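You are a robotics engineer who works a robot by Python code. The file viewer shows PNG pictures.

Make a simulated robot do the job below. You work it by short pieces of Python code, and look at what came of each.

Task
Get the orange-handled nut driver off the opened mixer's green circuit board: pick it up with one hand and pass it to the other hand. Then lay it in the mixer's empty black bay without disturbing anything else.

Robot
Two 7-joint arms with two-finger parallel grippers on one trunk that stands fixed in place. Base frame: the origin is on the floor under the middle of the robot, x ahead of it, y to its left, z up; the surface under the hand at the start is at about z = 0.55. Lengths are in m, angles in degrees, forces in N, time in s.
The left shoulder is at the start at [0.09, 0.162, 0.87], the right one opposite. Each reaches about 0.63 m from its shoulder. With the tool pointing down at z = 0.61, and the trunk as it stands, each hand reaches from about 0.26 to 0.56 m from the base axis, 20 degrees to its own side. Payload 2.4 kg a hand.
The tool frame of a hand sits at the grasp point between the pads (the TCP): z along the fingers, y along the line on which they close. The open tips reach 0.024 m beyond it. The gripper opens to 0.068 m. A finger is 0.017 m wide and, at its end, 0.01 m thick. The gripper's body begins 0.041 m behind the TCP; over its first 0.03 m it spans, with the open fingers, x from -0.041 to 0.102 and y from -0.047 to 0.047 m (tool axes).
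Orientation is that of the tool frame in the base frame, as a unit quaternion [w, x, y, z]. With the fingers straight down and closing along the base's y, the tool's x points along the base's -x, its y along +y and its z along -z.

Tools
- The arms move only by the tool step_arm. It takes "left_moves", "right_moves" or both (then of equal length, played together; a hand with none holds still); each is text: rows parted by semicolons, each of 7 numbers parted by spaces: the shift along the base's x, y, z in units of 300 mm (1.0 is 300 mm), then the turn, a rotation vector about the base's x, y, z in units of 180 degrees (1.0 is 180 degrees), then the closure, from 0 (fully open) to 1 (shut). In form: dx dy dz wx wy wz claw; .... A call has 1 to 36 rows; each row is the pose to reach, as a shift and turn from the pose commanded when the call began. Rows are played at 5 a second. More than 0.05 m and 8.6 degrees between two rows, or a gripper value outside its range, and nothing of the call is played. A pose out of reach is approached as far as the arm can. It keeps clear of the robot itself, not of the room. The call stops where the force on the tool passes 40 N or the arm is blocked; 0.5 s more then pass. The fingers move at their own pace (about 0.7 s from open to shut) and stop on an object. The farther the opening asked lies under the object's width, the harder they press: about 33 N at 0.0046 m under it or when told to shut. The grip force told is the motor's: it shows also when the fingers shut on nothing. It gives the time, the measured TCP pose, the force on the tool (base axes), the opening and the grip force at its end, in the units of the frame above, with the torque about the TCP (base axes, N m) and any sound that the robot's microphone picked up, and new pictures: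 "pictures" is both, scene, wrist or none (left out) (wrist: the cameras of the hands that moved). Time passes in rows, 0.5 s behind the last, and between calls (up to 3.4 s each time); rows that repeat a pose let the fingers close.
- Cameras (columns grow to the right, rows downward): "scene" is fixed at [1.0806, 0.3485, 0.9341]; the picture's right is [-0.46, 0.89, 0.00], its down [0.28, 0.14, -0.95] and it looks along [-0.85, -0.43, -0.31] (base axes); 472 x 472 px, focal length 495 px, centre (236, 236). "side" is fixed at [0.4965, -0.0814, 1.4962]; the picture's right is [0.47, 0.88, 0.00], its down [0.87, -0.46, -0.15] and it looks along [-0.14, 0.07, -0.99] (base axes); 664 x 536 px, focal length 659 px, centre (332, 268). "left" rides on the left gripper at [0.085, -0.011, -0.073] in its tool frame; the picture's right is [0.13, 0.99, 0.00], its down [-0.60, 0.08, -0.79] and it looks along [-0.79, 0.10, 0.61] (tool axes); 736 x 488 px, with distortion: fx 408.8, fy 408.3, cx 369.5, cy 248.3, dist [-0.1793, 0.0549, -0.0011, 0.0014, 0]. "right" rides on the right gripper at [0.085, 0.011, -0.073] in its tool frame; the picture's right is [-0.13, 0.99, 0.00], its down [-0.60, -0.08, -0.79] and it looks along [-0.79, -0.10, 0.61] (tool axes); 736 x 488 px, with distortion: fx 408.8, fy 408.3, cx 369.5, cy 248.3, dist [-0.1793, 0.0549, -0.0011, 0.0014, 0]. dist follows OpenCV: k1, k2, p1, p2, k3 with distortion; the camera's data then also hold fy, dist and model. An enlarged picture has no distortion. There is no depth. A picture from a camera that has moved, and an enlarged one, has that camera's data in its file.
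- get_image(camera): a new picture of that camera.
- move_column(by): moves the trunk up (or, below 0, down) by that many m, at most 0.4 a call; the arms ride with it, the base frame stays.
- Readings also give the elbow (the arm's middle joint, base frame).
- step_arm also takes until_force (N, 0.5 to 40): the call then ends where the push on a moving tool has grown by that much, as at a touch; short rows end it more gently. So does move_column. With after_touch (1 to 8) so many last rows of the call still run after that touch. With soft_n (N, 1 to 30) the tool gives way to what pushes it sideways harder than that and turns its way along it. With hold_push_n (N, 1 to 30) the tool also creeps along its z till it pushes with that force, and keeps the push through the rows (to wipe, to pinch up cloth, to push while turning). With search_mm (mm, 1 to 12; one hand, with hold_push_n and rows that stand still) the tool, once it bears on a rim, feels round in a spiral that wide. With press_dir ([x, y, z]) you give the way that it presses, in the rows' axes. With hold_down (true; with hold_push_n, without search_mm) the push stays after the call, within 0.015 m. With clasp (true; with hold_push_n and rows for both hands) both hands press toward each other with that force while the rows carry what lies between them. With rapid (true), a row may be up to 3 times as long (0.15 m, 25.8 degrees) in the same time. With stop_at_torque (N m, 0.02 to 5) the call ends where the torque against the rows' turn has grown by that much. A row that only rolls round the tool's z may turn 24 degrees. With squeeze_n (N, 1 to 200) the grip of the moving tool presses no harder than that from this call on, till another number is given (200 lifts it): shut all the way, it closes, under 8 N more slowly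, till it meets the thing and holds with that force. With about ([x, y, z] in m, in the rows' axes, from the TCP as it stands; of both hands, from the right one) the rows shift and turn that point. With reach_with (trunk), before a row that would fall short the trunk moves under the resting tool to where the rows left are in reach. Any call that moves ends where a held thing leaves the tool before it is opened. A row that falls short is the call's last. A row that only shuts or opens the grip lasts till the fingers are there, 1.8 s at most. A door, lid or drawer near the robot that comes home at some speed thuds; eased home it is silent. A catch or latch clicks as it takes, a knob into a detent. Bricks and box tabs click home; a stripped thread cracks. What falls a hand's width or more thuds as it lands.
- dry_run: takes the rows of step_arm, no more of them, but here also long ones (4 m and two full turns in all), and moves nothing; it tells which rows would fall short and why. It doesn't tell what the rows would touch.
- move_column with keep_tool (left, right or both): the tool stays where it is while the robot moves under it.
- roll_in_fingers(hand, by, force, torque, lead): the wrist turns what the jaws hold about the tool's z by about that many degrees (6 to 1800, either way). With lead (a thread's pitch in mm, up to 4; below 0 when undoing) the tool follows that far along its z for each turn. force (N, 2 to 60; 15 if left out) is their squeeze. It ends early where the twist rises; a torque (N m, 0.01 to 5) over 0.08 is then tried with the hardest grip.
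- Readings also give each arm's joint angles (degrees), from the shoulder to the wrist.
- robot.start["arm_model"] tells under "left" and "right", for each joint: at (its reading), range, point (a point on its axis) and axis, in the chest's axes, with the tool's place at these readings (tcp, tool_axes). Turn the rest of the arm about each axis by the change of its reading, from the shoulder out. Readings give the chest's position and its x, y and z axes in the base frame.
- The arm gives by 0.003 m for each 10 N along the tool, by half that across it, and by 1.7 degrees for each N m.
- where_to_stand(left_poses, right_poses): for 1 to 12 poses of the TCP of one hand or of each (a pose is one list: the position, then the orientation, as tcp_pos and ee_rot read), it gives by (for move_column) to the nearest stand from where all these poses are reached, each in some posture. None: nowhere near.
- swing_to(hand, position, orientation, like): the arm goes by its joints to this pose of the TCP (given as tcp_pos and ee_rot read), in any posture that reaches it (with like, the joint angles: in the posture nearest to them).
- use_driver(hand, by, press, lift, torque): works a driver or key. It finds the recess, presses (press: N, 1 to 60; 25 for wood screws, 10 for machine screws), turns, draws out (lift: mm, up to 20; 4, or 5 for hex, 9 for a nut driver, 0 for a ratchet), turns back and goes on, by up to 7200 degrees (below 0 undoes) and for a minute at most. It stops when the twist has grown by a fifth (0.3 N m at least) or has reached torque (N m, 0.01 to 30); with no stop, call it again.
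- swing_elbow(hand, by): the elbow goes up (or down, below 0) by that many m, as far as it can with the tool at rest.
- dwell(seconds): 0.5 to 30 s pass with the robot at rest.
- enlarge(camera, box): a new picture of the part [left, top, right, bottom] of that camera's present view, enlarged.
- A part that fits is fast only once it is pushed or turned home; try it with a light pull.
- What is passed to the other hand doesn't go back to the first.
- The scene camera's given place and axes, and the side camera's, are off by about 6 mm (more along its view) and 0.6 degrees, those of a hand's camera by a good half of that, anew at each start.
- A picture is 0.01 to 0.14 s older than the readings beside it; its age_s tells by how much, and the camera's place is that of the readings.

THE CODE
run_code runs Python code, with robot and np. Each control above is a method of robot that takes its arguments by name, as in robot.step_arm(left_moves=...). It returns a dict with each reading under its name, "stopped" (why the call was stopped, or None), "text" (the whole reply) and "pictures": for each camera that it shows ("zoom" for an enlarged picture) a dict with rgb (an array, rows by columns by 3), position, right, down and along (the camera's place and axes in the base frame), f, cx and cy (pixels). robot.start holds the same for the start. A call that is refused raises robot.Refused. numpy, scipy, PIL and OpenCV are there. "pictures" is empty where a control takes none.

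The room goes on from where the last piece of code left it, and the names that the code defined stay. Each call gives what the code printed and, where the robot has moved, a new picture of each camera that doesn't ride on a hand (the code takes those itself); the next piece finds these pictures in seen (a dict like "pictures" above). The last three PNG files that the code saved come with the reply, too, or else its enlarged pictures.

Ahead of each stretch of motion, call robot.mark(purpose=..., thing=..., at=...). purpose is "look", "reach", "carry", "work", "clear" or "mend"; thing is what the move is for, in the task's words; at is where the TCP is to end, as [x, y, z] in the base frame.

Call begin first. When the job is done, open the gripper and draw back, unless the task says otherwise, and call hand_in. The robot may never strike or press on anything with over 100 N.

Request:
begin()

```text
The code runs in /workdir/runs/start0.
clock: 0.0
left_tcp_pos: [0.3728, 0.2753, 0.8168]
left_ee_rot: [-0.001, -0.001, 1.0, 0.0]
left_wrist_force: [0.3, 0.1, 0.7]
left_ft_torque: [0.01, -0.01, -0.03]
left_finger_gap: 0.068
left_finger_force: 0.0
left_joint angles: [109.7, 69.2, -65.8, 105.9, 98.8, -115.3, 38.9]
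left_elbow: [0.197, 0.3775, 0.8856]
right_tcp_pos: [0.447, -0.0722, 0.793]
right_ee_rot: [0.0, 0.0, 1.0, 0.0]
right_wrist_force: [0.7, 0.3, 0.1]
right_ft_torque: [0.01, 0.01, 0.01]
right_finger_gap: 0.0679
right_finger_force: 0.1
right_joint angles: [103.6, 22.8, -63.0, 85.4, -95.7, 115.3, -119.5]
right_elbow: [0.3186, -0.2327, 0.8672]
trunk travel left (down, up): [-0.088, 0.761]
chest position: [0.0772, 0.001, 0.8742]
chest axes: [[0.956, -0.0006, -0.2935], [0.0002, 1.0, -0.0013], [0.2935, 0.0012, 0.956]]
at 0 s; pictures: scene, side
```

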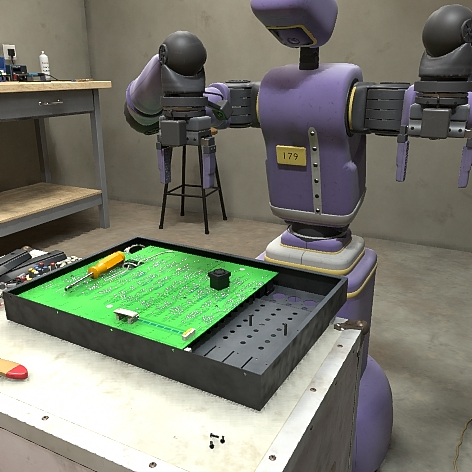

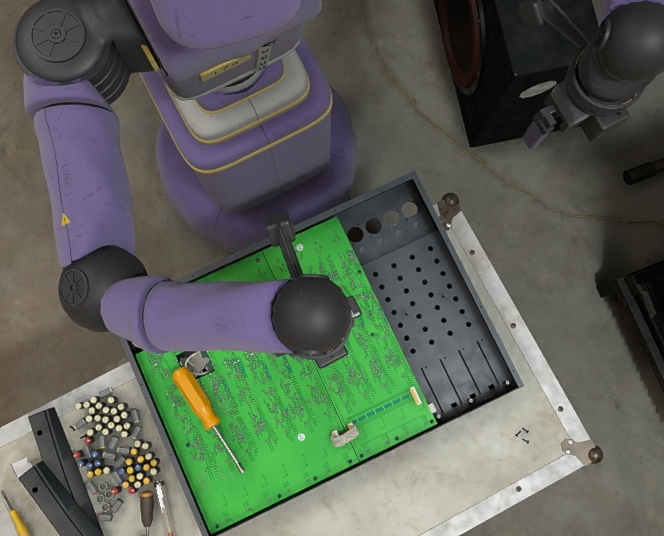

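```python
import numpy as np
from PIL import Image
print(robot.start.keys())
print(robot.start['arm_model'])
for k,v in robot.start['pictures'].items():
    print(k,{a:b for a,b in v.items() if a!='rgb'})
z1=robot.enlarge(camera='side',box=[150,340,290,490])
z2=robot.enlarge(camera='scene',box=[50,220,170,320])
z3=robot.enlarge(camera='scene',box=[170,250,360,420])
for z in (z1,z2,z3):
    print({a:b for a,b in z['pictures']['zoom'].items() if a!='rgb'}, z['pictures']['zoom']['rgb'].shape)
```

```text
dict_keys(['stopped', 'text', 'clock', 'left_tcp_pos', 'left_ee_rot', 'left_wrist_force', 'left_ft_torque', 'left_finger_gap', 'left_finger_force', 'left_joint angles', 'left_elbow', 'right_tcp_pos', 'right_ee_rot', 'right_wrist_force', 'right_ft_torque', 'right_finger_gap', 'right_finger_force', 'right_joint angles', 'right_elbow', 'trunk travel left (down, up)', 'chest position', 'chest axes', 'pictures', 'arm_model'])
{'left': {'at': [109.66, 69.18, -65.79, 105.9, 98.81, -115.32, 38.95], 'range': [[-66.0, 170.0], [-23.0, 147.0], [-147.0, 147.0], [2.0, 144.0], [-164.0, 164.0], [-115.0, 115.0], [-172.0, 172.0]], 'point': [[0.0142, 0.1, -0.0007], [0.0142, 0.1611, -0.0006], [0.0381, 0.2282, 0.0082], [0.1113, 0.3762, 0.0465], [0.1628, 0.3572, 0.0981], [0.2445, 0.2719, 0.1908], [0.2609, 0.272, 0.1383]], 'axis': [[0.0004, -1.0, -0.0012], [-0.3428, -0.0013, 0.9394], [-0.3336, -0.9347, -0.123], [0.6727, -0.1446, -0.7257], [-0.5438, 0.5685, -0.6174], [-0.5989, -0.7782, -0.1891], [-0.2989, -0.0019, 0.9543]], 'slides': [False, False, False, False, False, False, False], 'tcp': [0.2941, 0.2722, 0.0324], 'tool_axes': [[-0.9543, -0.0008, -0.2989], [-0.0013, 1.0, 0.0016], [0.2989, 0.0019, -0.9543]]}, 'right': {'at': [103.61, 22.8, -62.98, 85.35, -95.72, 115.3, -119.49], 'range': [[-66.0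, 170.0], [-23.0, 147.0], [-147.0, 147.0], [2.0, 144.0], [-164.0, 164.0], [-115.0, 115.0], [-172.0, 172.0]], 'point': [[0.0143, -0.1022, -0.001], [0.0143, -0.1634, -0.001], [0.0785, -0.1912, 0.0149], [0.2342, -0.2346, 0.0659], [0.278, -0.1908, 0.1089], [0.3226, -0.0727, 0.1902], [0.339, -0.0727, 0.1377]], 'axis': [[0.0004, -1.0, -0.0012], [0.2418, 0.0013, -0.9703], [0.8946, -0.3875, 0.2224], [-0.3861, -0.4199, 0.8214], [0.2967, 0.7866, 0.5416], [-0.8306, 0.4924, -0.2601], [0.2993, 0.0009, -0.9542]], 'slides': [False, False, False, False, False, False, False], 'tcp': [0.3722, -0.0726, 0.0318], 'tool_axes': [[-0.9542, 0.0, -0.2993], [-0.0002, 1.0, 0.0008], [0.2993, 0.0009, -0.9542]]}}
scene {'position': array([1.0806, 0.3485, 0.9341]), 'right': array([-0.456,  0.89 ,  0.   ]), 'down': array([ 0.2782,  0.1426, -0.9499]), 'along': array([-0.8454, -0.4332, -0.3126]), 'f': 495.3, 'cx': 236.0, 'cy': 236.0, 'age_s': 0.094}
right {'position': array([ 0.3604, -0.0585,  0.865 ]), 'right': array([ 0.1298,  0.9915, -0.003 ]), 'down': array([ 0.6044, -0.0768,  0.793 ]), 'along': array([ 0.7861, -0.1048, -0.6093]), 'f': 408.8, 'cx': 369.5, 'cy': 248.3, 'fy': 408.3, 'dist': array([-0.1793,  0.0549, -0.0011,  0.0014,  0.    ]), 'model': 'radial', 'age_s': 0.029}
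left {'position': array([0.2878, 0.2657, 0.8895]), 'right': array([-1.297e-01,  9.915e-01,  2.000e-04]), 'down': array([0.6039, 0.0788, 0.7931]), 'along': array([ 0.7864,  0.103 , -0.609 ]), 'f': 408.8, 'cx': 369.5, 'cy': 248.3, 'fy': 408.3, 'dist': array([-0.1793,  0.0549, -0.0011,  0.0014,  0.    ]), 'model': 'radial', 'age_s': 0.031}
side {'position': array([ 0.4965, -0.0814,  1.4962]), 'right': array([0.4677, 0.8839, 0.    ]), 'down': array([ 0.8733, -0.462 , -0.1548]), 'along': array([-0.1368,  0.0724, -0.988 ]), 'f': 659.2, 'cx': 332.0, 'cy': 268.0, 'age_s': 0.106}
{'position': array([ 0.4965, -0.0814,  1.4962]), 'right': array([0.4677, 0.8839, 0.    ]), 'down': array([ 0.8733, -0.462 , -0.1548]), 'along': array([-0.1368,  0.0724, -0.988 ]), 'f': 2355.6, 'cx': 732.2, 'cy': -257.3, 'age_s': 0.106} (536, 664, 3)
{'position': array([1.0806, 0.3485, 0.9341]), 'right': array([-0.456,  0.89 ,  0.   ]), 'down': array([ 0.2782,  0.1426, -0.9499]), 'along': array([-0.8454, -0.4332, -0.3126]), 'f': 1948.2, 'cx': 731.6, 'cy': 102.3, 'age_s': 0.094} (472, 472, 3)
{'position': array([1.0806, 0.3485, 0.9341]), 'right': array([-0.456,  0.89 ,  0.   ]), 'down': array([ 0.2782,  0.1426, -0.9499]), 'along': array([-0.8454, -0.4332, -0.3126]), 'f': 1230.4, 'cx': 164.0, 'cy': -9.9, 'age_s': 0.094} (472, 472, 3)
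at 0 s; pictures: 002_zoom.png, 003_zoom.png, 004_zoom.png
```

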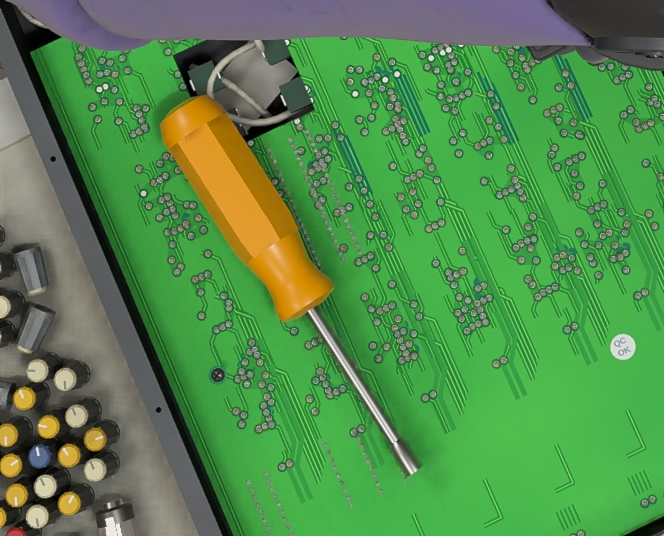

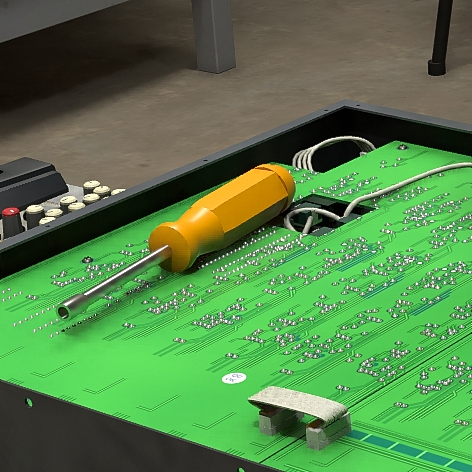

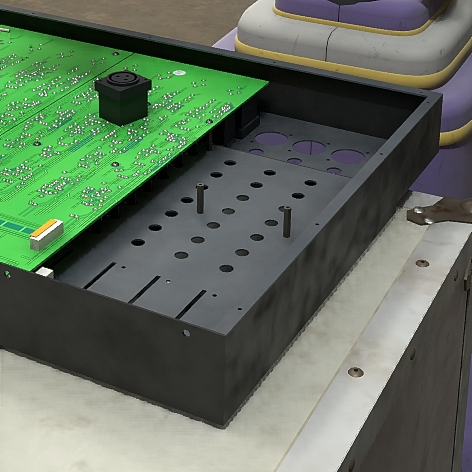

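```python
Z1=z1['pictures']['zoom'];Z2=z2['pictures']['zoom'];Z3=z3['pictures']['zoom']
Z4=robot.enlarge(camera='side',box=[320,160,540,440])['pictures']['zoom']
Image.fromarray(Z4['rgb']).resize((1328,1072),Image.LANCZOS).save('a.png')
R0=robot.get_image(camera='right')['pictures']['right']
L0=robot.get_image(camera='left')['pictures']['left']
Image.fromarray(R0['rgb']).save('r.png')
Image.fromarray(L0['rgb']).save('l.png')
print({a:b for a,b in Z4.items() if a!='rgb'})
```

```text
{'position': array([ 0.4965, -0.0814,  1.4962]), 'right': array([0.4677, 0.8839, 0.    ]), 'down': array([ 0.8733, -0.462 , -0.1548]), 'along': array([-0.1368,  0.0724, -0.988 ]), 'f': 1261.9, 'cx': 144.4, 'cy': 206.7, 'age_s': 0.106}
at 0 s; pictures: a.png, r.png, l.png
```

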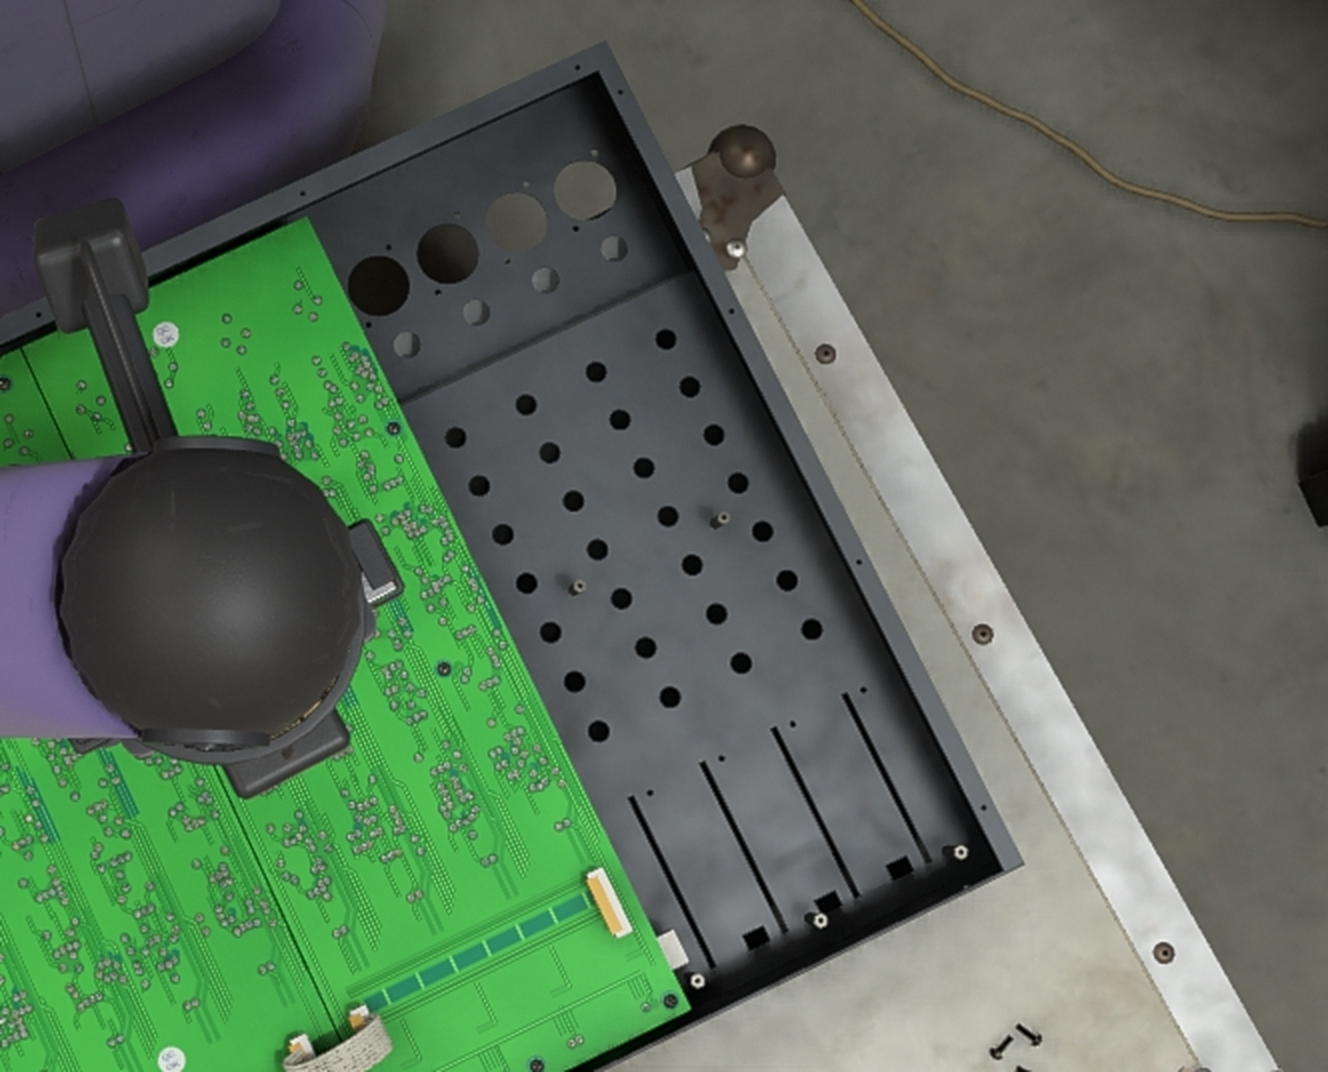

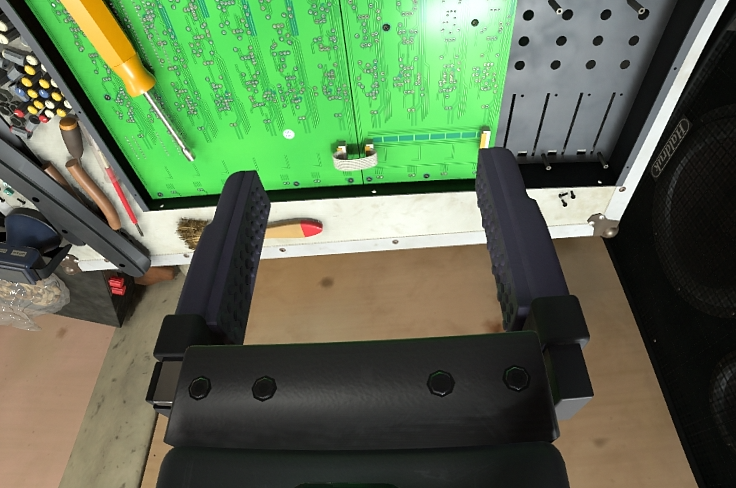

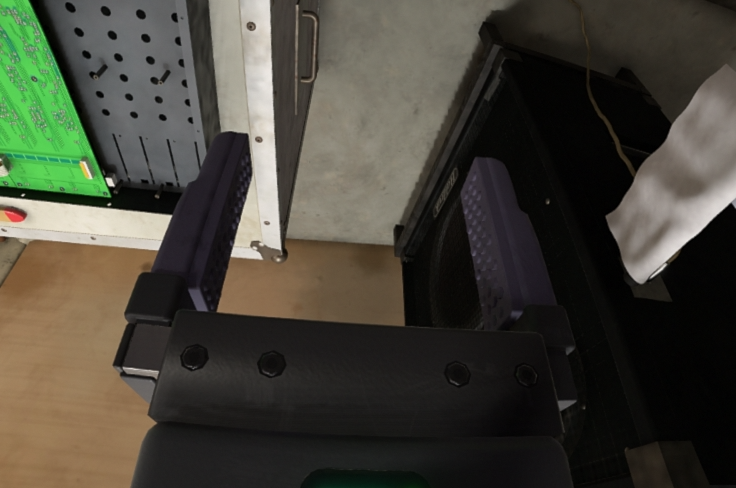

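```python
import cv2
from scipy.spatial.transform import Rotation as Rot
np.set_printoptions(precision=4,suppress=True)
def ray(c,u,v):
    if 'dist' in c:
        K=np.array([[c['f'],0,c['cx']],[0,c['fy'],c['cy']],[0,0,1.]])
        p=cv2.undistortPointsIter(np.array([[[u,v]]],float),K,np.array(c['dist']),None,None,(3,100,1e-9))[0,0]
        x,y=p
    else:
        x=(u-c['cx'])/c['f'];y=(v-c['cy'])/c['f']
    d=np.array(c['right'])*x+np.array(c['down'])*y+np.array(c['along'])
    return np.array(c['position']),d/np.linalg.norm(d)
def proj(c,P):
    q=np.array(P)-np.array(c['position'])
    x=q@c['right']/(q@c['along']);y=q@c['down']/(q@c['along'])
    if 'dist' in c:
        k1,k2,p1,p2,k3=c['dist'];r2=x*x+y*y
        s=1+k1*r2+k2*r2*r2
        x,y=x*s+2*p1*x*y+p2*(r2+2*x*x),y*s+p1*(r2+2*y*y)+2*p2*x*y
        return np.array([c['cx']+c['f']*x,c['cy']+c['fy']*y])
    return np.array([c['cx']+c['f']*x,c['cy']+c['f']*y])
def tri(*obs):
    A=np.zeros((3,3));b=np.zeros(3);rs=[]
    for c,u,v in obs:
        o,d=ray(c,u,v);M=np.eye(3)-np.outer(d,d);A+=M;b+=M@o;rs.append((o,M))
    P=np.linalg.solve(A,b)
    return P,np.array([np.linalg.norm(M@(P-o)) for o,M in rs])
def onz(c,u,v,z):
    o,d=ray(c,u,v);return o+d*(z-o[2])/d[2]
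print('tip',tri((Z1,412,472),(Z2,63,311),(R0,191,159)))
print('collar',tri((Z1,309,310),(Z2,166,252),(R0,146,94)))
print('QC',tri((Z1,623,347),(Z2,233,379),(R0,289,134)))
print('QC',tri((Z1,623,347),(Z2,233,379)))
print('QC',tri((Z1,623,347),(R0,289,134)))
print('QC',tri((Z2,233,379),(R0,289,134)))
print('screw',tri((Z1,218,375),(Z2,88,260)))
print('end',tri((Z1,185,105),(Z2,280,180)))
print('post1 top',tri((Z4,579/2,586/2),(Z3,200,185),(L0,105,67),(R0,560,10)))
print('post2 top',tri((Z4,723/2,518/2),(Z3,287,208),(L0,168,72),(R0,642,10)))
print('corner far-left',tri((Z4,1024/2,864/2),(Z3,226,336)))
print('corner near-left',tri((Z4,605/2,41/2),(Z3,442,93)))
print('hole',tri((Z4,811/2,629/2),(Z3,227,268),(R0,625,64)))
print('hole',tri((Z4,598/2,731/2),(R0,519,65)))
print('hole',tri((Z4,669/2,697/2),(Z3,138,242),(R0,555,65)))
print('hole',tri((Z4,665/2,339/2),(Z3,310,183)))
```

```text
tip (array([ 0.5542, -0.2394,  0.6022]), array([0.0071, 0.0071, 0.0023]))
collar (array([ 0.4864, -0.2462,  0.6024]), array([0.0074, 0.0075, 0.0039]))
QC (array([ 0.5518, -0.1521,  0.5897]), array([0.0066, 0.0068, 0.0019]))
QC (array([ 0.5502, -0.1534,  0.5877]), array([0.0065, 0.0065]))
QC (array([ 0.5557, -0.1557,  0.5858]), array([0.003, 0.003]))
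QC (array([ 0.5506, -0.148 ,  0.5909]), array([0.0034, 0.0034]))
screw (array([ 0.4881, -0.2918,  0.5894]), array([0.0066, 0.0066]))
end (array([ 0.3945, -0.2566,  0.6027]), array([0.0062, 0.0062]))
post1 top (array([0.4724, 0.0563, 0.5816]), array([0.0077, 0.0069, 0.0077, 0.005 ]))
post2 top (array([0.4749, 0.1143, 0.5821]), array([0.0074, 0.0063, 0.0073, 0.0053]))
corner far-left (array([0.6304, 0.1428, 0.6005]), array([0.0067, 0.0067]))
corner near-left (array([0.3021, 0.1574, 0.6015]), array([0.006, 0.006]))
hole (array([0.5283, 0.114 , 0.5766]), array([0.0028, 0.0084, 0.0061]))
hole (array([0.5236, 0.033 , 0.5723]), array([0.0022, 0.0022]))
hole (array([0.5262, 0.057 , 0.5763]), array([0.0022, 0.0084, 0.0063]))
hole (array([0.4125, 0.1165, 0.5767]), array([0.0061, 0.0061]))
at 0 s; pictures: none, as the robot has not moved
```

```python
def zoom(cam,box,name=None,s=2):
    Z=robot.enlarge(camera=cam,box=box)['pictures']['zoom']
    if name:
        h,w=Z['rgb'].shape[:2]
        Image.fromarray(Z['rgb']).resize((int(w*s),int(h*s)),Image.LANCZOS).save(name)
    return Z
Z5=zoom('scene',[180,265,330,385],'a.png')
Z6=zoom('right',[440,0,700,200],'b.png',1.5)
Z7=zoom('left',[0,0,300,220],'c.png',1.5)
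```

```text
at 0 s; pictures: a.png, b.png, c.png
```

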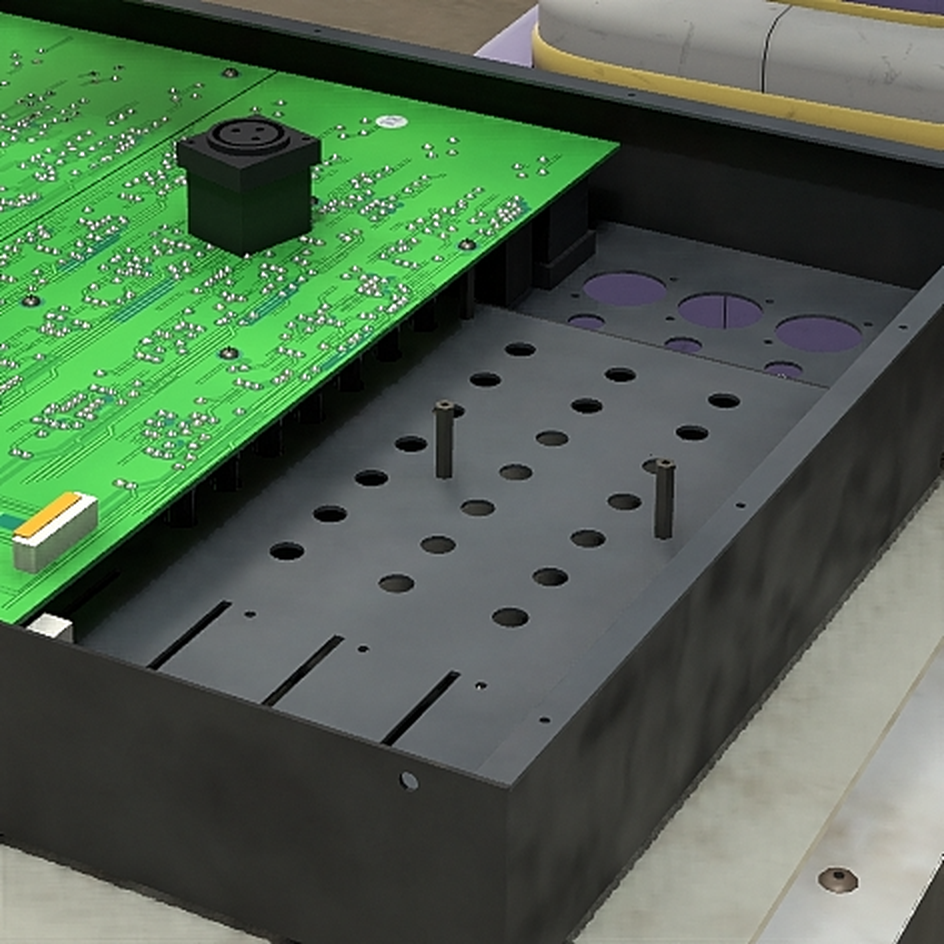

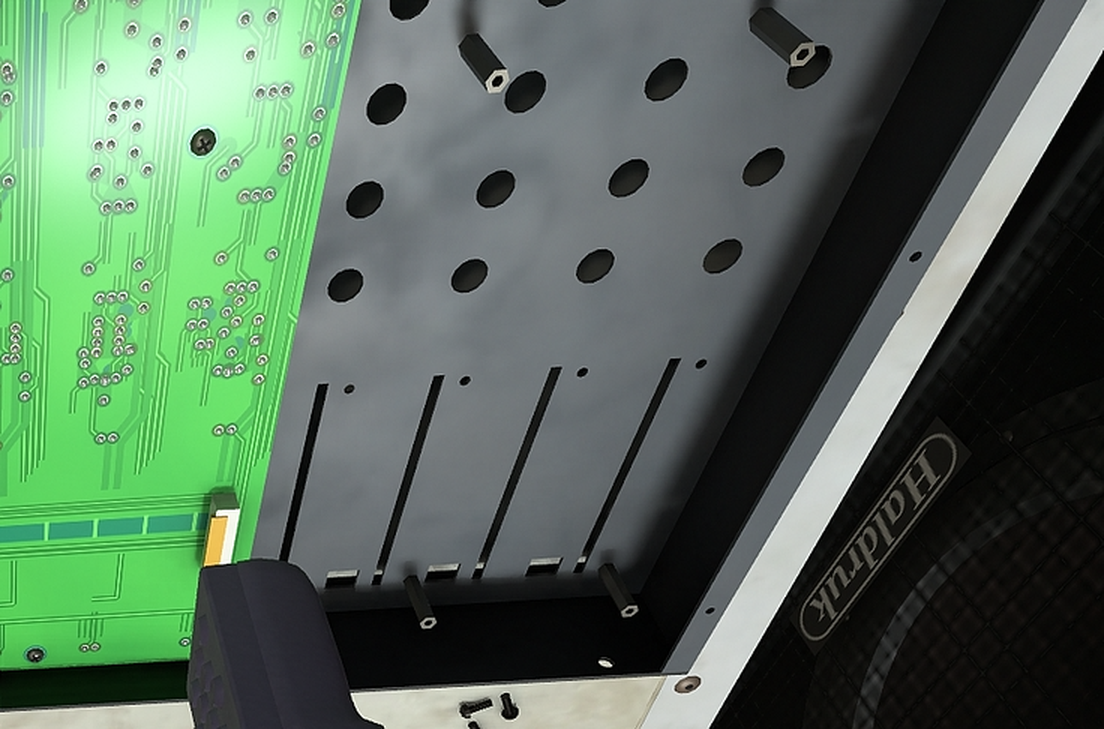

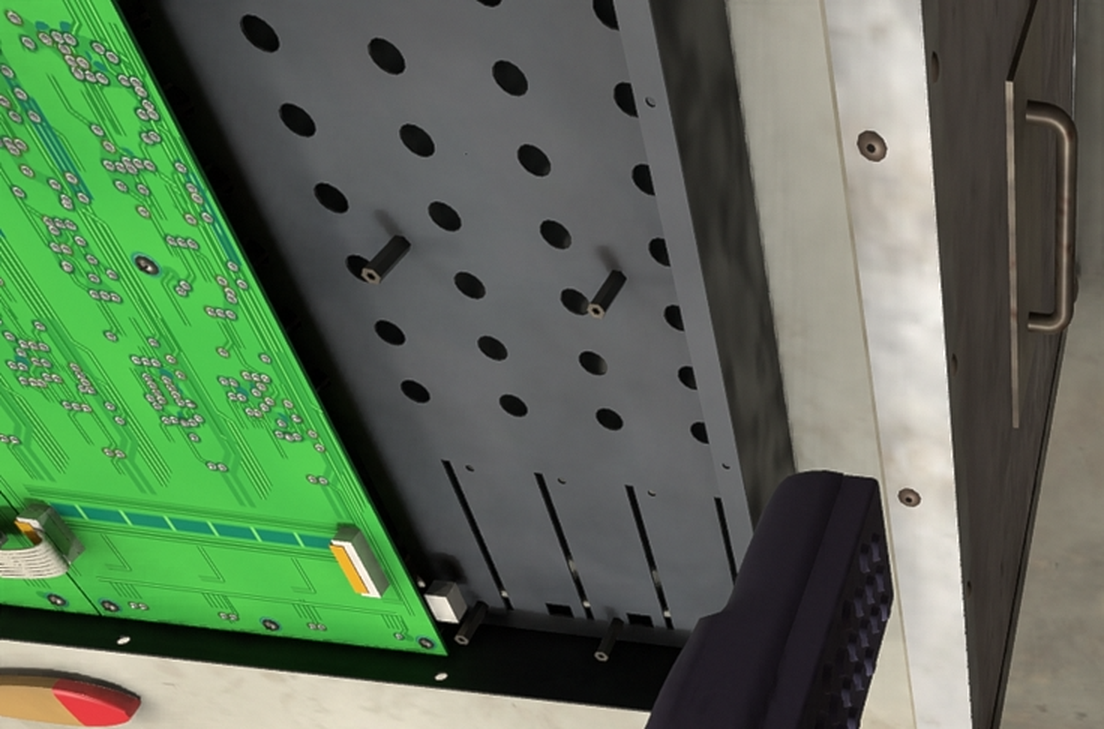

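```python
from scipy.optimize import least_squares
# obs: name -> list of (cam id, camdict, u, v)
def S4(u,v): return ('side',Z4,u/2,v/2)
def C5(u,v): return ('scene',Z5,u/2,v/2)
def R6(u,v): return ('right',Z6,u/1.5,v/1.5)
def L7(u,v): return ('left',Z7,u/1.5,v/1.5)
def S1(u,v): return ('side',Z1,u,v)
def C2(u,v): return ('scene',Z2,u,v)
def C3(u,v): return ('scene',Z3,u,v)
def RR(u,v): return ('right',R0,u,v)
obs={
'post1':[S4(579,586),C5(444,404),R6(497,80),L7(371,275)],
'post2':[S4(723,518),C5(666,464),R6(803,54),L7(597,311)],
'post3':[S4(820,920),R6(428,622),L7(602,656)],
'post4':[S4(961,852),R6(630,611)],
'h71':[S4(598,731),C5(287,551),R6(345,285),L7(415,391)],
'h72':[S4(669,697),C5(396,583),R6(469,275),L7(513,405)],
'h73':[S4(741,663),C5(510,617),R6(595,265),L7(609,419)],
'h74':[S4(811,629),R6(722,256)],
'h61':[S4(574,681),C5(330,514),R6(364,199),L7(389,332)],
'h63':[S4(716,613),C5(550,577),R6(628,177),L7(593,363)],
'h21':[S4(479,485),C5(485,379),L7(259,33)],
'h22':[S4(549,452),C5(587,406),L7(386,55)],
'h23':[S4(619,419),C5(692,433),L7(510,77)],
'h11':[S4(455,437),C5(520,349)],
'h13':[S4(596,371),C5(723,401)],
's1':[S4(650,793),C5(250,614),R6(349,389),L7(470,468)],
's3':[S4(793,724),C5(481,685),R6(582,372),L7(652,493)],
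'screwA':[S4(444,668),C5(229,353),R6(203,142),L7(147,265)],
'screwB':[S4(393,428),C5(467,244)],
'rimhole2':[S4(859,562),C5(740,505),R6(915,257),L7(650,102)][:3],
'rimhole3':[S4(983,807),C5(545,720),R6(710,610)],
'rimhole1':[S4(731,311),C5(903,327),L7(650,102)],
'rivet':[S4(1163,952),C5(838,877),R6(687,685)],
'QC2':[S4(165,334),C5(391,121)],
'boardcorner':[S4(306,217),C5(620,144)],
'QC':[S1(623,347),C2(233,379),RR(289,134)],
'screwC':[S1(218,375),C2(88,260),RR(107,96)],
'tip':[S1(412,472),C2(63,311),RR(191,159)],
'collar':[S1(309,310),C2(166,252)],
'cornerFL':[S4(1024,864),C5(511,787)],
'cornerNL':[S4(605,41),C3(442,93)],
'big1':[S4(379,285),C5(624,289)],
}
ids=['side','scene','right','left']
sig={'side':(0.006,0.6),'scene':(0.006,0.6),'right':(0.0035,0.35),'left':(0.0035,0.35)}
def corr(c,p):
    # p: shift and rotvec in camera axes
    M=np.array([c['right'],c['down'],c['along']]).T
    d={k:v for k,v in c.items()}
    d['position']=np.array(c['position'])+M@p[:3]
    M2=M@Rot.from_rotvec(p[3:]).as_matrix()
    d['right'],d['down'],d['along']=M2.T
    return d
def ba(obs,fixed={}):
    names=[n for n in obs if n not in fixed]
    P0=np.array([tri(*[(c,u,v) for _,c,u,v in obs[n]])[0] for n in names])
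    def res(x):
        r=[];cp=x[:24].reshape(4,6);P=dict(zip(names,x[24:].reshape(-1,3)));P.update(fixed)
        for i,k in enumerate(ids):
            s=np.array([1,1,1.5])*sig[k][0]/1.5
            r+=list(cp[i,:3]/s)+list(cp[i,3:]/np.radians(sig[k][1]/1.5))
        for n in obs:
            for k,c,u,v in obs[n]:
                cc=corr(c,cp[ids.index(k)])
                r+=list((proj(cc,P[n])-[u,v])/c['f']/0.0007)
        return np.array(r)
    s=least_squares(res,np.r_[np.zeros(24),P0.ravel()],x_scale=0.001,loss='soft_l1',f_scale=2)
    cp=s.x[:24].reshape(4,6);P=dict(zip(names,s.x[24:].reshape(-1,3)));P.update(fixed)
    return dict(zip(ids,cp)),P
CP,P=ba(obs)
for k in CP: print(k,CP[k][:3],np.degrees(CP[k][3:]))
for n in P: print(n,P[n],[round(float(np.linalg.norm(proj(corr(c,CP[k]),P[n])-[u,v])/c['f']*1000),1) for k,c,u,v in obs[n]])
```

```text
side [ 0.003  -0.0013  0.0041] [ 0.1238  0.1226 -0.2311]
scene [-0.0077 -0.0002 -0.0018] [-0.0662 -0.0111 -0.2604]
right [-0.0003 -0.0017 -0.0016] [-0.1053  0.2233 -0.1559]
left [ 0.0005  0.0013 -0.0007] [ 0.065  -0.123  -0.0462]
post1 [0.4739 0.0544 0.5865] [0.1, 0.4, 0.1, 0.3]
post2 [0.4766 0.1126 0.5867] [0.3, 0.2, 0.1, 0.1]
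post3 [0.6173 0.0733 0.587 ] [0.7, 0.1, 0.3]
post4 [0.6192 0.1288 0.5881] [0.3, 0.1]
h71 [0.5234 0.0379 0.5678] [0.3, 0.2, 0.1, 0.0]
h72 [0.5246 0.0669 0.5678] [0.3, 0.3, 0.1, 0.0]
h73 [0.5258 0.0959 0.5679] [0.1, 0.5, 0.2, 0.3]
h74 [0.5269 0.1246 0.5686] [0.1, 0.0]
h61 [0.5034 0.0386 0.5677] [0.4, 0.2, 0.1, 0.1]
h63 [0.5059 0.0967 0.5678] [0.4, 0.1, 0.2, 0.3]
h21 [0.4236 0.0423 0.5681] [0.1, 0.2, 0.1]
h22 [0.4248 0.0712 0.5679] [0.1, 0.0, 0.0]
h23 [0.426  0.1002 0.5678] [0.1, 0.1, 0.1]
h11 [0.4037 0.043  0.5682] [0.0, 0.0]
h13 [0.4063 0.101  0.5681] [0.2, 0.2]
s1 [0.5516 0.0438 0.5678] [0.2, 0.2, 0.2, 0.2]
s3 [0.554  0.1019 0.5679] [0.2, 0.3, 0.1, 0.1]
screwA [ 0.4776 -0.0031  0.5884] [0.5, 0.5, 0.3, 0.2]
screwB [0.3925 0.0219 0.5894] [0.1, 0.1]
rimhole2 [0.513  0.1441 0.602 ] [0.1, 0.5, 0.1]
rimhole3 [0.6082 0.1404 0.602 ] [0.9, 1.1, 0.6]
rimhole1 [0.4126 0.148  0.6021] [0.4, 0.3, 0.1]
rivet [0.6462 0.1526 0.5935] [46.8, 101.0, 1.3]
QC2 [ 0.3234 -0.0353  0.5891] [0.1, 0.1]
boardcorner [0.3084 0.0308 0.589 ] [0.4, 0.4]
QC [ 0.5539 -0.1513  0.5877] [0.4, 0.3, 0.1]
screwC [ 0.4918 -0.2896  0.5874] [0.8, 1.0, 0.4]
tip [ 0.5567 -0.2387  0.6003] [0.3, 0.9, 0.4]
collar [ 0.487  -0.247   0.5987] [0.2, 0.2]
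cornerFL [0.6312 0.1431 0.6013] [0.2, 0.1]
cornerNL [0.3038 0.1564 0.6034] [0.2, 0.2]
big1 [0.3385 0.0461 0.5591] [0.2, 0.2]
at 0 s; pictures: none, as the robot has not moved
```

```python
del obs['rivet']
CP,P=ba(obs)
for k in CP: print(k,CP[k][:3],np.degrees(CP[k][3:]))
for n in ['post1','post2','h72','h22','QC','screwC','tip','collar','screwA']: print(n,P[n])
Z8=zoom('side',[160,355,250,440],'a.png',1.5)
Z9=zoom('scene',[75,232,150,292],'b.png',2)
Z10=zoom('right',[30,0,230,170],'c.png',1.5)
```

```text
side [ 0.0015 -0.0021  0.003 ] [ 0.0346  0.191  -0.2563]
scene [-0.0064 -0.0016 -0.0025] [-0.2661 -0.1397 -0.2698]
right [ 0.     -0.0014 -0.0007] [ 0.0589  0.116  -0.1987]
left [0.0004 0.0009 0.0003] [ 0.1167 -0.123  -0.0306]
post1 [0.4743 0.0542 0.5852]
post2 [0.4769 0.1125 0.5854]
h72 [0.5249 0.0667 0.5664]
h22 [0.4251 0.0709 0.5663]
QC [ 0.5545 -0.1521  0.586 ]
screwC [ 0.4923 -0.2911  0.5855]
tip [ 0.5574 -0.2398  0.5986]
collar [ 0.4875 -0.2482  0.5967]
screwA [ 0.478  -0.0033  0.587 ]
at 0 s; pictures: a.png, b.png, c.png
```

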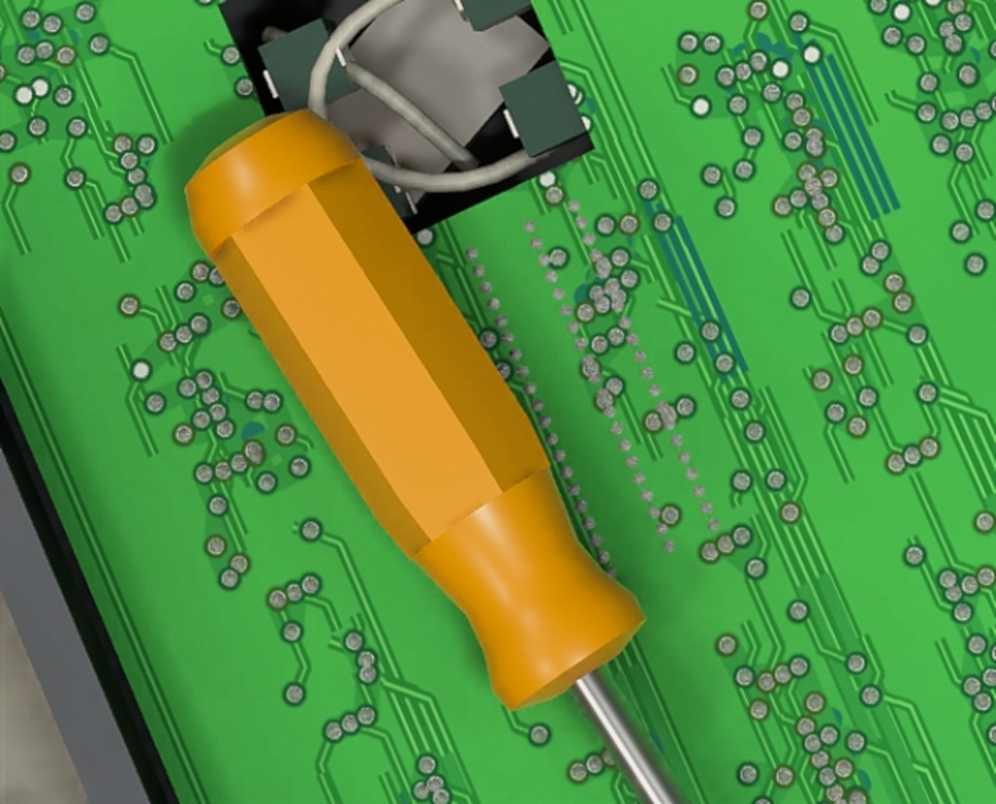

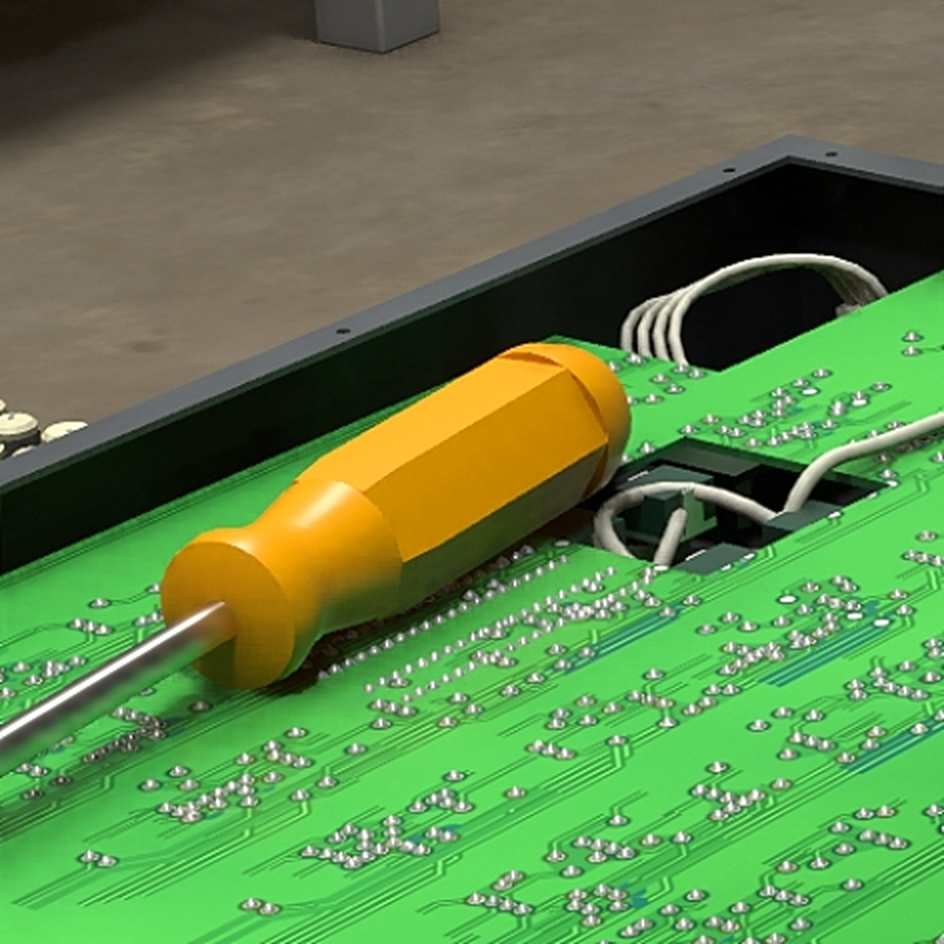

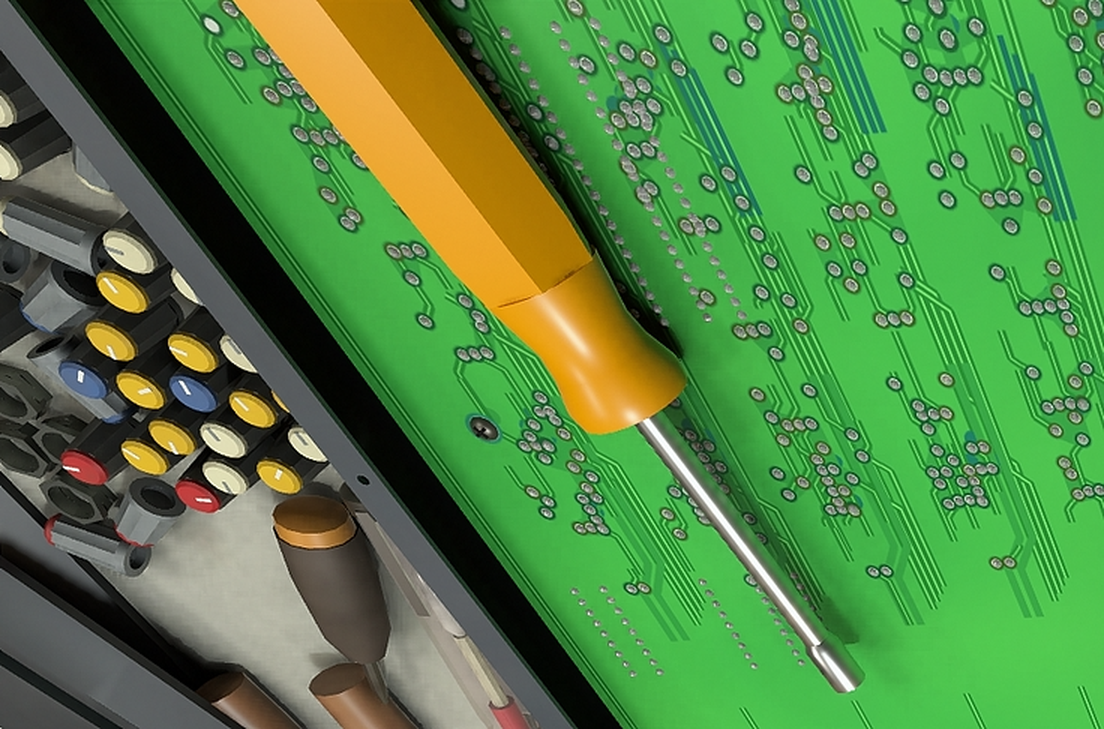

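```python
c8=corr(Z8,CP['side']);c9=corr(Z9,CP['scene']);c10=corr(Z10,CP['right']);c4=corr(Z4,CP['side']);c1=corr(Z1,CP['side'])
za=0.598
pts={'endL':(185,187),'endR':(307,110),'capL':(208,255),'capR':(360,156),'hexL':(380,518),'hexR':(532,418),'hexfL':(415,560),'hexfR':(550,470),'colL':(512,711),'colR':(645,622),'shaft':(588,680),'wire':(450,185),'cutout':(418,232)}
Q={k:onz(c8,u/1.5,v/1.5,za) for k,(u,v) in pts.items()}
for k in Q: print(k,Q[k])
for a in ['end','cap','hex','hexf','col']:
    print(a,(Q[a+'L']+Q[a+'R'])/2,np.linalg.norm(Q[a+'L']-Q[a+'R']))
print('tip',onz(c1,412,472,za))
print('top vertex front',tri((c8,503/1.5,492/1.5),(c9,362/2,492/2),(c10,544/1.5,293/1.5)))
print('top vertex back',tri((c8,307/1.5,185/1.5),(c9,566/2,369/2)))
print('top vertex front L',tri((c8,430/1.5,541/1.5),(c9,296/2,482/2),(c10,498/1.5,306/1.5)))
print('side vertex front',tri((c8,549/1.5,468/1.5),(c9,402/2,562/2),(c10,594/1.5,258/1.5)))
print('rim right',onz(c1,53,159,0.6),onz(c1,159,410,0.6))
for nm,(u,v,z) in {'step1':(402,405,0.5665),'step2':(693,273,0.5665),'bedge1':(400,403,0.587),'bedge2':(690,1010,0.587),'rimin1':(598,72,0.601),'rimin2':(1003,869,0.601),'post5':(698,981,0.585)}.items():
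    print(nm,onz(c4,u/2,v/2,z))
c5=corr(Z5,CP['scene'])
print('xlr base',onz(c5,241/2,255/2,0.587),onz(c5,311/2,232/2,0.587),onz(c5,190/2,234/2,0.587))
b=onz(c5,241/2,255/2,0.587)
for h in (0.02,0.025,0.03): print(h,proj(c5,b+[0,0,h])*2)
```

```text
endL [ 0.4007 -0.2676  0.598 ]
endR [ 0.3989 -0.2476  0.598 ]
capL [ 0.4107 -0.2688  0.598 ]
capR [ 0.4082 -0.2437  0.598 ]
hexL [ 0.4548 -0.2631  0.598 ]
hexR [ 0.4523 -0.2381  0.598 ]
hexfL [ 0.4623 -0.2613  0.598 ]
hexfR [ 0.46   -0.2391  0.598 ]
colL [ 0.4872 -0.2583  0.598 ]
colR [ 0.4849 -0.2364  0.598 ]
shaft [ 0.4884 -0.247   0.598 ]
wire [ 0.4178 -0.2342  0.598 ]
cutout [ 0.4216 -0.2411  0.598 ]
end [ 0.3998 -0.2576  0.598 ] 0.020040731470916427
cap [ 0.4095 -0.2563  0.598 ] 0.025155750847017662
hex [ 0.4536 -0.2506  0.598 ] 0.025072630181921716
hexf [ 0.4611 -0.2502  0.598 ] 0.022328478677353703
col [ 0.4861 -0.2473  0.598 ] 0.02194264154638388
tip [ 0.5572 -0.2401  0.598 ]
top vertex front (array([ 0.4601, -0.2445,  0.6075]), array([0.0001, 0.0003, 0.0002]))
top vertex back (array([ 0.4095, -0.2502,  0.6085]), array([0., 0.]))
top vertex front L (array([ 0.4614, -0.2558,  0.607 ]), array([0.0007, 0.0005, 0.0011]))
side vertex front (array([ 0.4595, -0.2389,  0.5974]), array([0.0003, 0.0003, 0.0005]))
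rim right [ 0.3939 -0.3081  0.6   ] [ 0.4943 -0.3122  0.6   ]
step1 [0.3842 0.0309 0.5665]
step2 [0.3906 0.1513 0.5665]
bedge1 [0.3857 0.0281 0.587 ]
bedge2 [0.6232 0.0169 0.587 ]
rimin1 [0.3127 0.1484 0.601 ]
rimin2 [0.63   0.1354 0.601 ]
post5 [0.6161 0.0244 0.585 ]
xlr base [ 0.4257 -0.0294  0.587 ] [ 0.404  -0.0199  0.587 ] [ 0.4204 -0.0481  0.587 ]
0.02 [240.3044 185.6617]
0.025 [240.1582 168.1856]
0.03 [240.0115 150.6419]
at 0 s; pictures: none, as the robot has not moved
```

```python
from scipy.spatial.transform import Slerp
def q2R(q): return Rot.from_quat([q[1],q[2],q[3],q[0]])
def R2q(R): q=R.as_quat(); return [q[3],q[0],q[1],q[2]]
DOWN=q2R([0,0,1,0])
def Rx(a): return Rot.from_euler('x',a,degrees=True)
def Ry(a): return Rot.from_euler('y',a,degrees=True)
def Rz(a): return Rot.from_euler('z',a,degrees=True)
cmd={h:(np.array(robot.start[h+'_tcp_pos']),q2R(robot.start[h+'_ee_rot'])) for h in ('left','right')}
def rows(h,poses):
    p0,R0_=cmd[h]
    return '; '.join(' '.join('%.5f'%x for x in [*((p-p0)/0.3),*((R*R0_.inv()).as_rotvec()/np.pi),g]) for p,R,g in poses)
def bez(ctrl,t):
    c=[np.array(x,float) for x in ctrl]
    while len(c)>1: c=[a*(1-t)+b*t for a,b in zip(c[:-1],c[1:])]
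    return c[0]
def ease(t): t=np.clip(t,0,1); return t*t*(3-2*t)
def path(ctrl,Ra,Rb,ga,gb,n,rot=(0,1),grip=(0,1)):
    ts=np.linspace(0,1,400);pp=np.array([bez(ctrl,t) for t in ts])
    L=np.r_[0,np.cumsum(np.linalg.norm(np.diff(pp,axis=0),axis=1))]
    out=[];rv=(Rb*Ra.inv()).as_rotvec()
    for i in range(1,n+1):
        t=i/n;s=ease(t)
        p=bez(ctrl,np.interp(s*L[-1],L,ts)) if L[-1]>1e-9 else pp[0]
        out.append((p,Rot.from_rotvec(rv*ease((t-rot[0])/(rot[1]-rot[0])))*Ra,ga+(gb-ga)*ease((t-grip[0])/(grip[1]-grip[0]))))
    return out
def steps(h,poses):
    pr=[cmd[h]]+[(p,R) for p,R,g in poses]
    return max(np.linalg.norm(b[0]-a[0]) for a,b in zip(pr,pr[1:])),max(np.degrees((b[1]*a[1].inv()).magnitude()) for a,b in zip(pr,pr[1:]))
def go(left=None,right=None,**kw):
    a={}
    if left: a['left_moves']=rows('left',left)
    if right: a['right_moves']=rows('right',right)
    r=robot.step_arm(**a,**kw)
    for h,ps in (('left',left),('right',right)):
        if ps:
            cmd[h]=(ps[-1][0].copy(),ps[-1][1]) if not r['stopped'] else (np.array(r[h+'_tcp_pos']),q2R(r[h+'_ee_rot']))
    print(r['text'])
    return r
Rg=Rz(6.5)*DOWN
pg=np.array([0.447,-0.252,0.613])
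H=np.array([0.44,-0.01,0.72])
RhR=Rx(60)*DOWN;RhL=Rx(-60)*DOWN
print(RhR.apply([0,0,1]),RhL.apply([0,0,1]))
phR=H-RhR.apply([0,0,0.0155]);phL=H+[-0.028,0,0]-RhL.apply([0,0,0.0155])
Rp=Rz(-2.3)*DOWN;pp_=np.array([0.44,0.085,0.594])
rt=[(pg+[0,0,0.05],Rg,0.3),(pg,Rg,0.3),(pg+[0,0,0.05],Rg,0.3),(phR,RhR,0.6),(phR,RhR,0.6),(phR-RhR.apply([0,0,0.07]),RhR,0.3),(phR-RhR.apply([0,0,0.14]),RhR,0.3),(phR-RhR.apply([0,0,0.14]),RhR,0.3)]
lf=[(*cmd['left'],0)]*3+[(phL-RhL.apply([0,0,0.06]),RhL,0.3),(phL,RhL,0.3),(phL,RhL,0.6),(pp_+[0,0,0.06],Rp,0.6),(pp_,Rp,0.6)]
print(robot.dry_run(left_moves=rows('left',lf),right_moves=rows('right',rt))['text'])
```

```text
[ 0.     0.866 -0.5  ] [ 0.    -0.866 -0.5  ]
every row is in reach
at 0 s; pictures: scene, side
```

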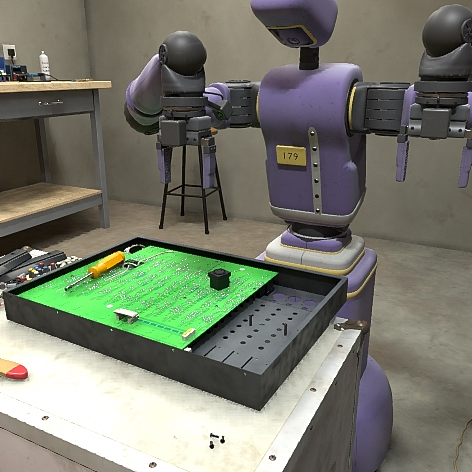

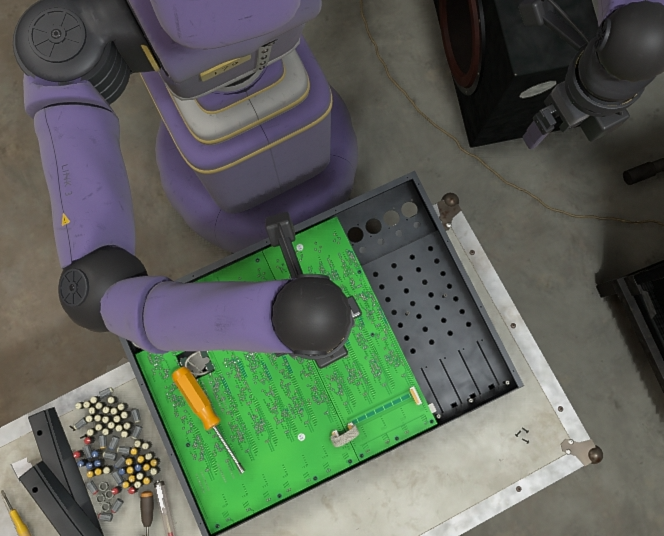

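```python
robot.mark(purpose='reach',thing='orange-handled nut driver',at=[float(x) for x in pg])
p0,Ra=cmd['right']
pre=pg+[0,0,0.04]
ps=path([p0,[0.447,-0.20,0.76],pre+[0,0,0.06],pre],Ra,Rg,0,0.3,12)
print(steps('right',ps))
r=go(right=ps,pictures='wrist')
R1=r['pictures']['right']
Image.fromarray(R1['rgb']).resize((1472,976),Image.LANCZOS).save('a.png')
```

```text
(np.float64(0.03034083043234758), np.float64(0.8049768518518527))
clock: 3.4
left_tcp_pos: [0.372, 0.2735, 0.8164]
left_ee_rot: [-0.001, -0.001, 1.0, 0.0]
left_wrist_force: [0.8, 0.2, 0.3]
left_ft_torque: [-0.03, -0.01, -0.01]
left_finger_gap: 0.068
left_finger_force: 0.1
left_joint angles: [109.6, 69.2, -65.8, 105.9, 98.9, -115.4, 38.9]
left_elbow: [0.197, 0.3775, 0.8856]
right_tcp_pos: [0.4448, -0.2517, 0.6553]
right_ee_rot: [-0.001, -0.055, 0.998, -0.001]
right_wrist_force: [-0.2, -1.5, 0.0]
right_ft_torque: [0.01, 0.01, 0.0]
right_finger_gap: 0.0478
right_finger_force: 0.2
right_joint angles: [93.5, 56.4, -81.9, 89.1, -97.4, 87.0, -153.9]
right_elbow: [0.2403, -0.3467, 0.8365]
right joints allow a turn about the tool's z of: [330.0, -10.0]
trunk travel left (down, up): [-0.088, 0.761]
chest position: [0.0771, -0.0008, 0.8753]
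chest axes: [[0.956, -0.0001, -0.2932], [0.0, 1.0, -0.0002], [0.2932, 0.0002, 0.956]]
at 3 s; pictures: scene, side, a.png
```

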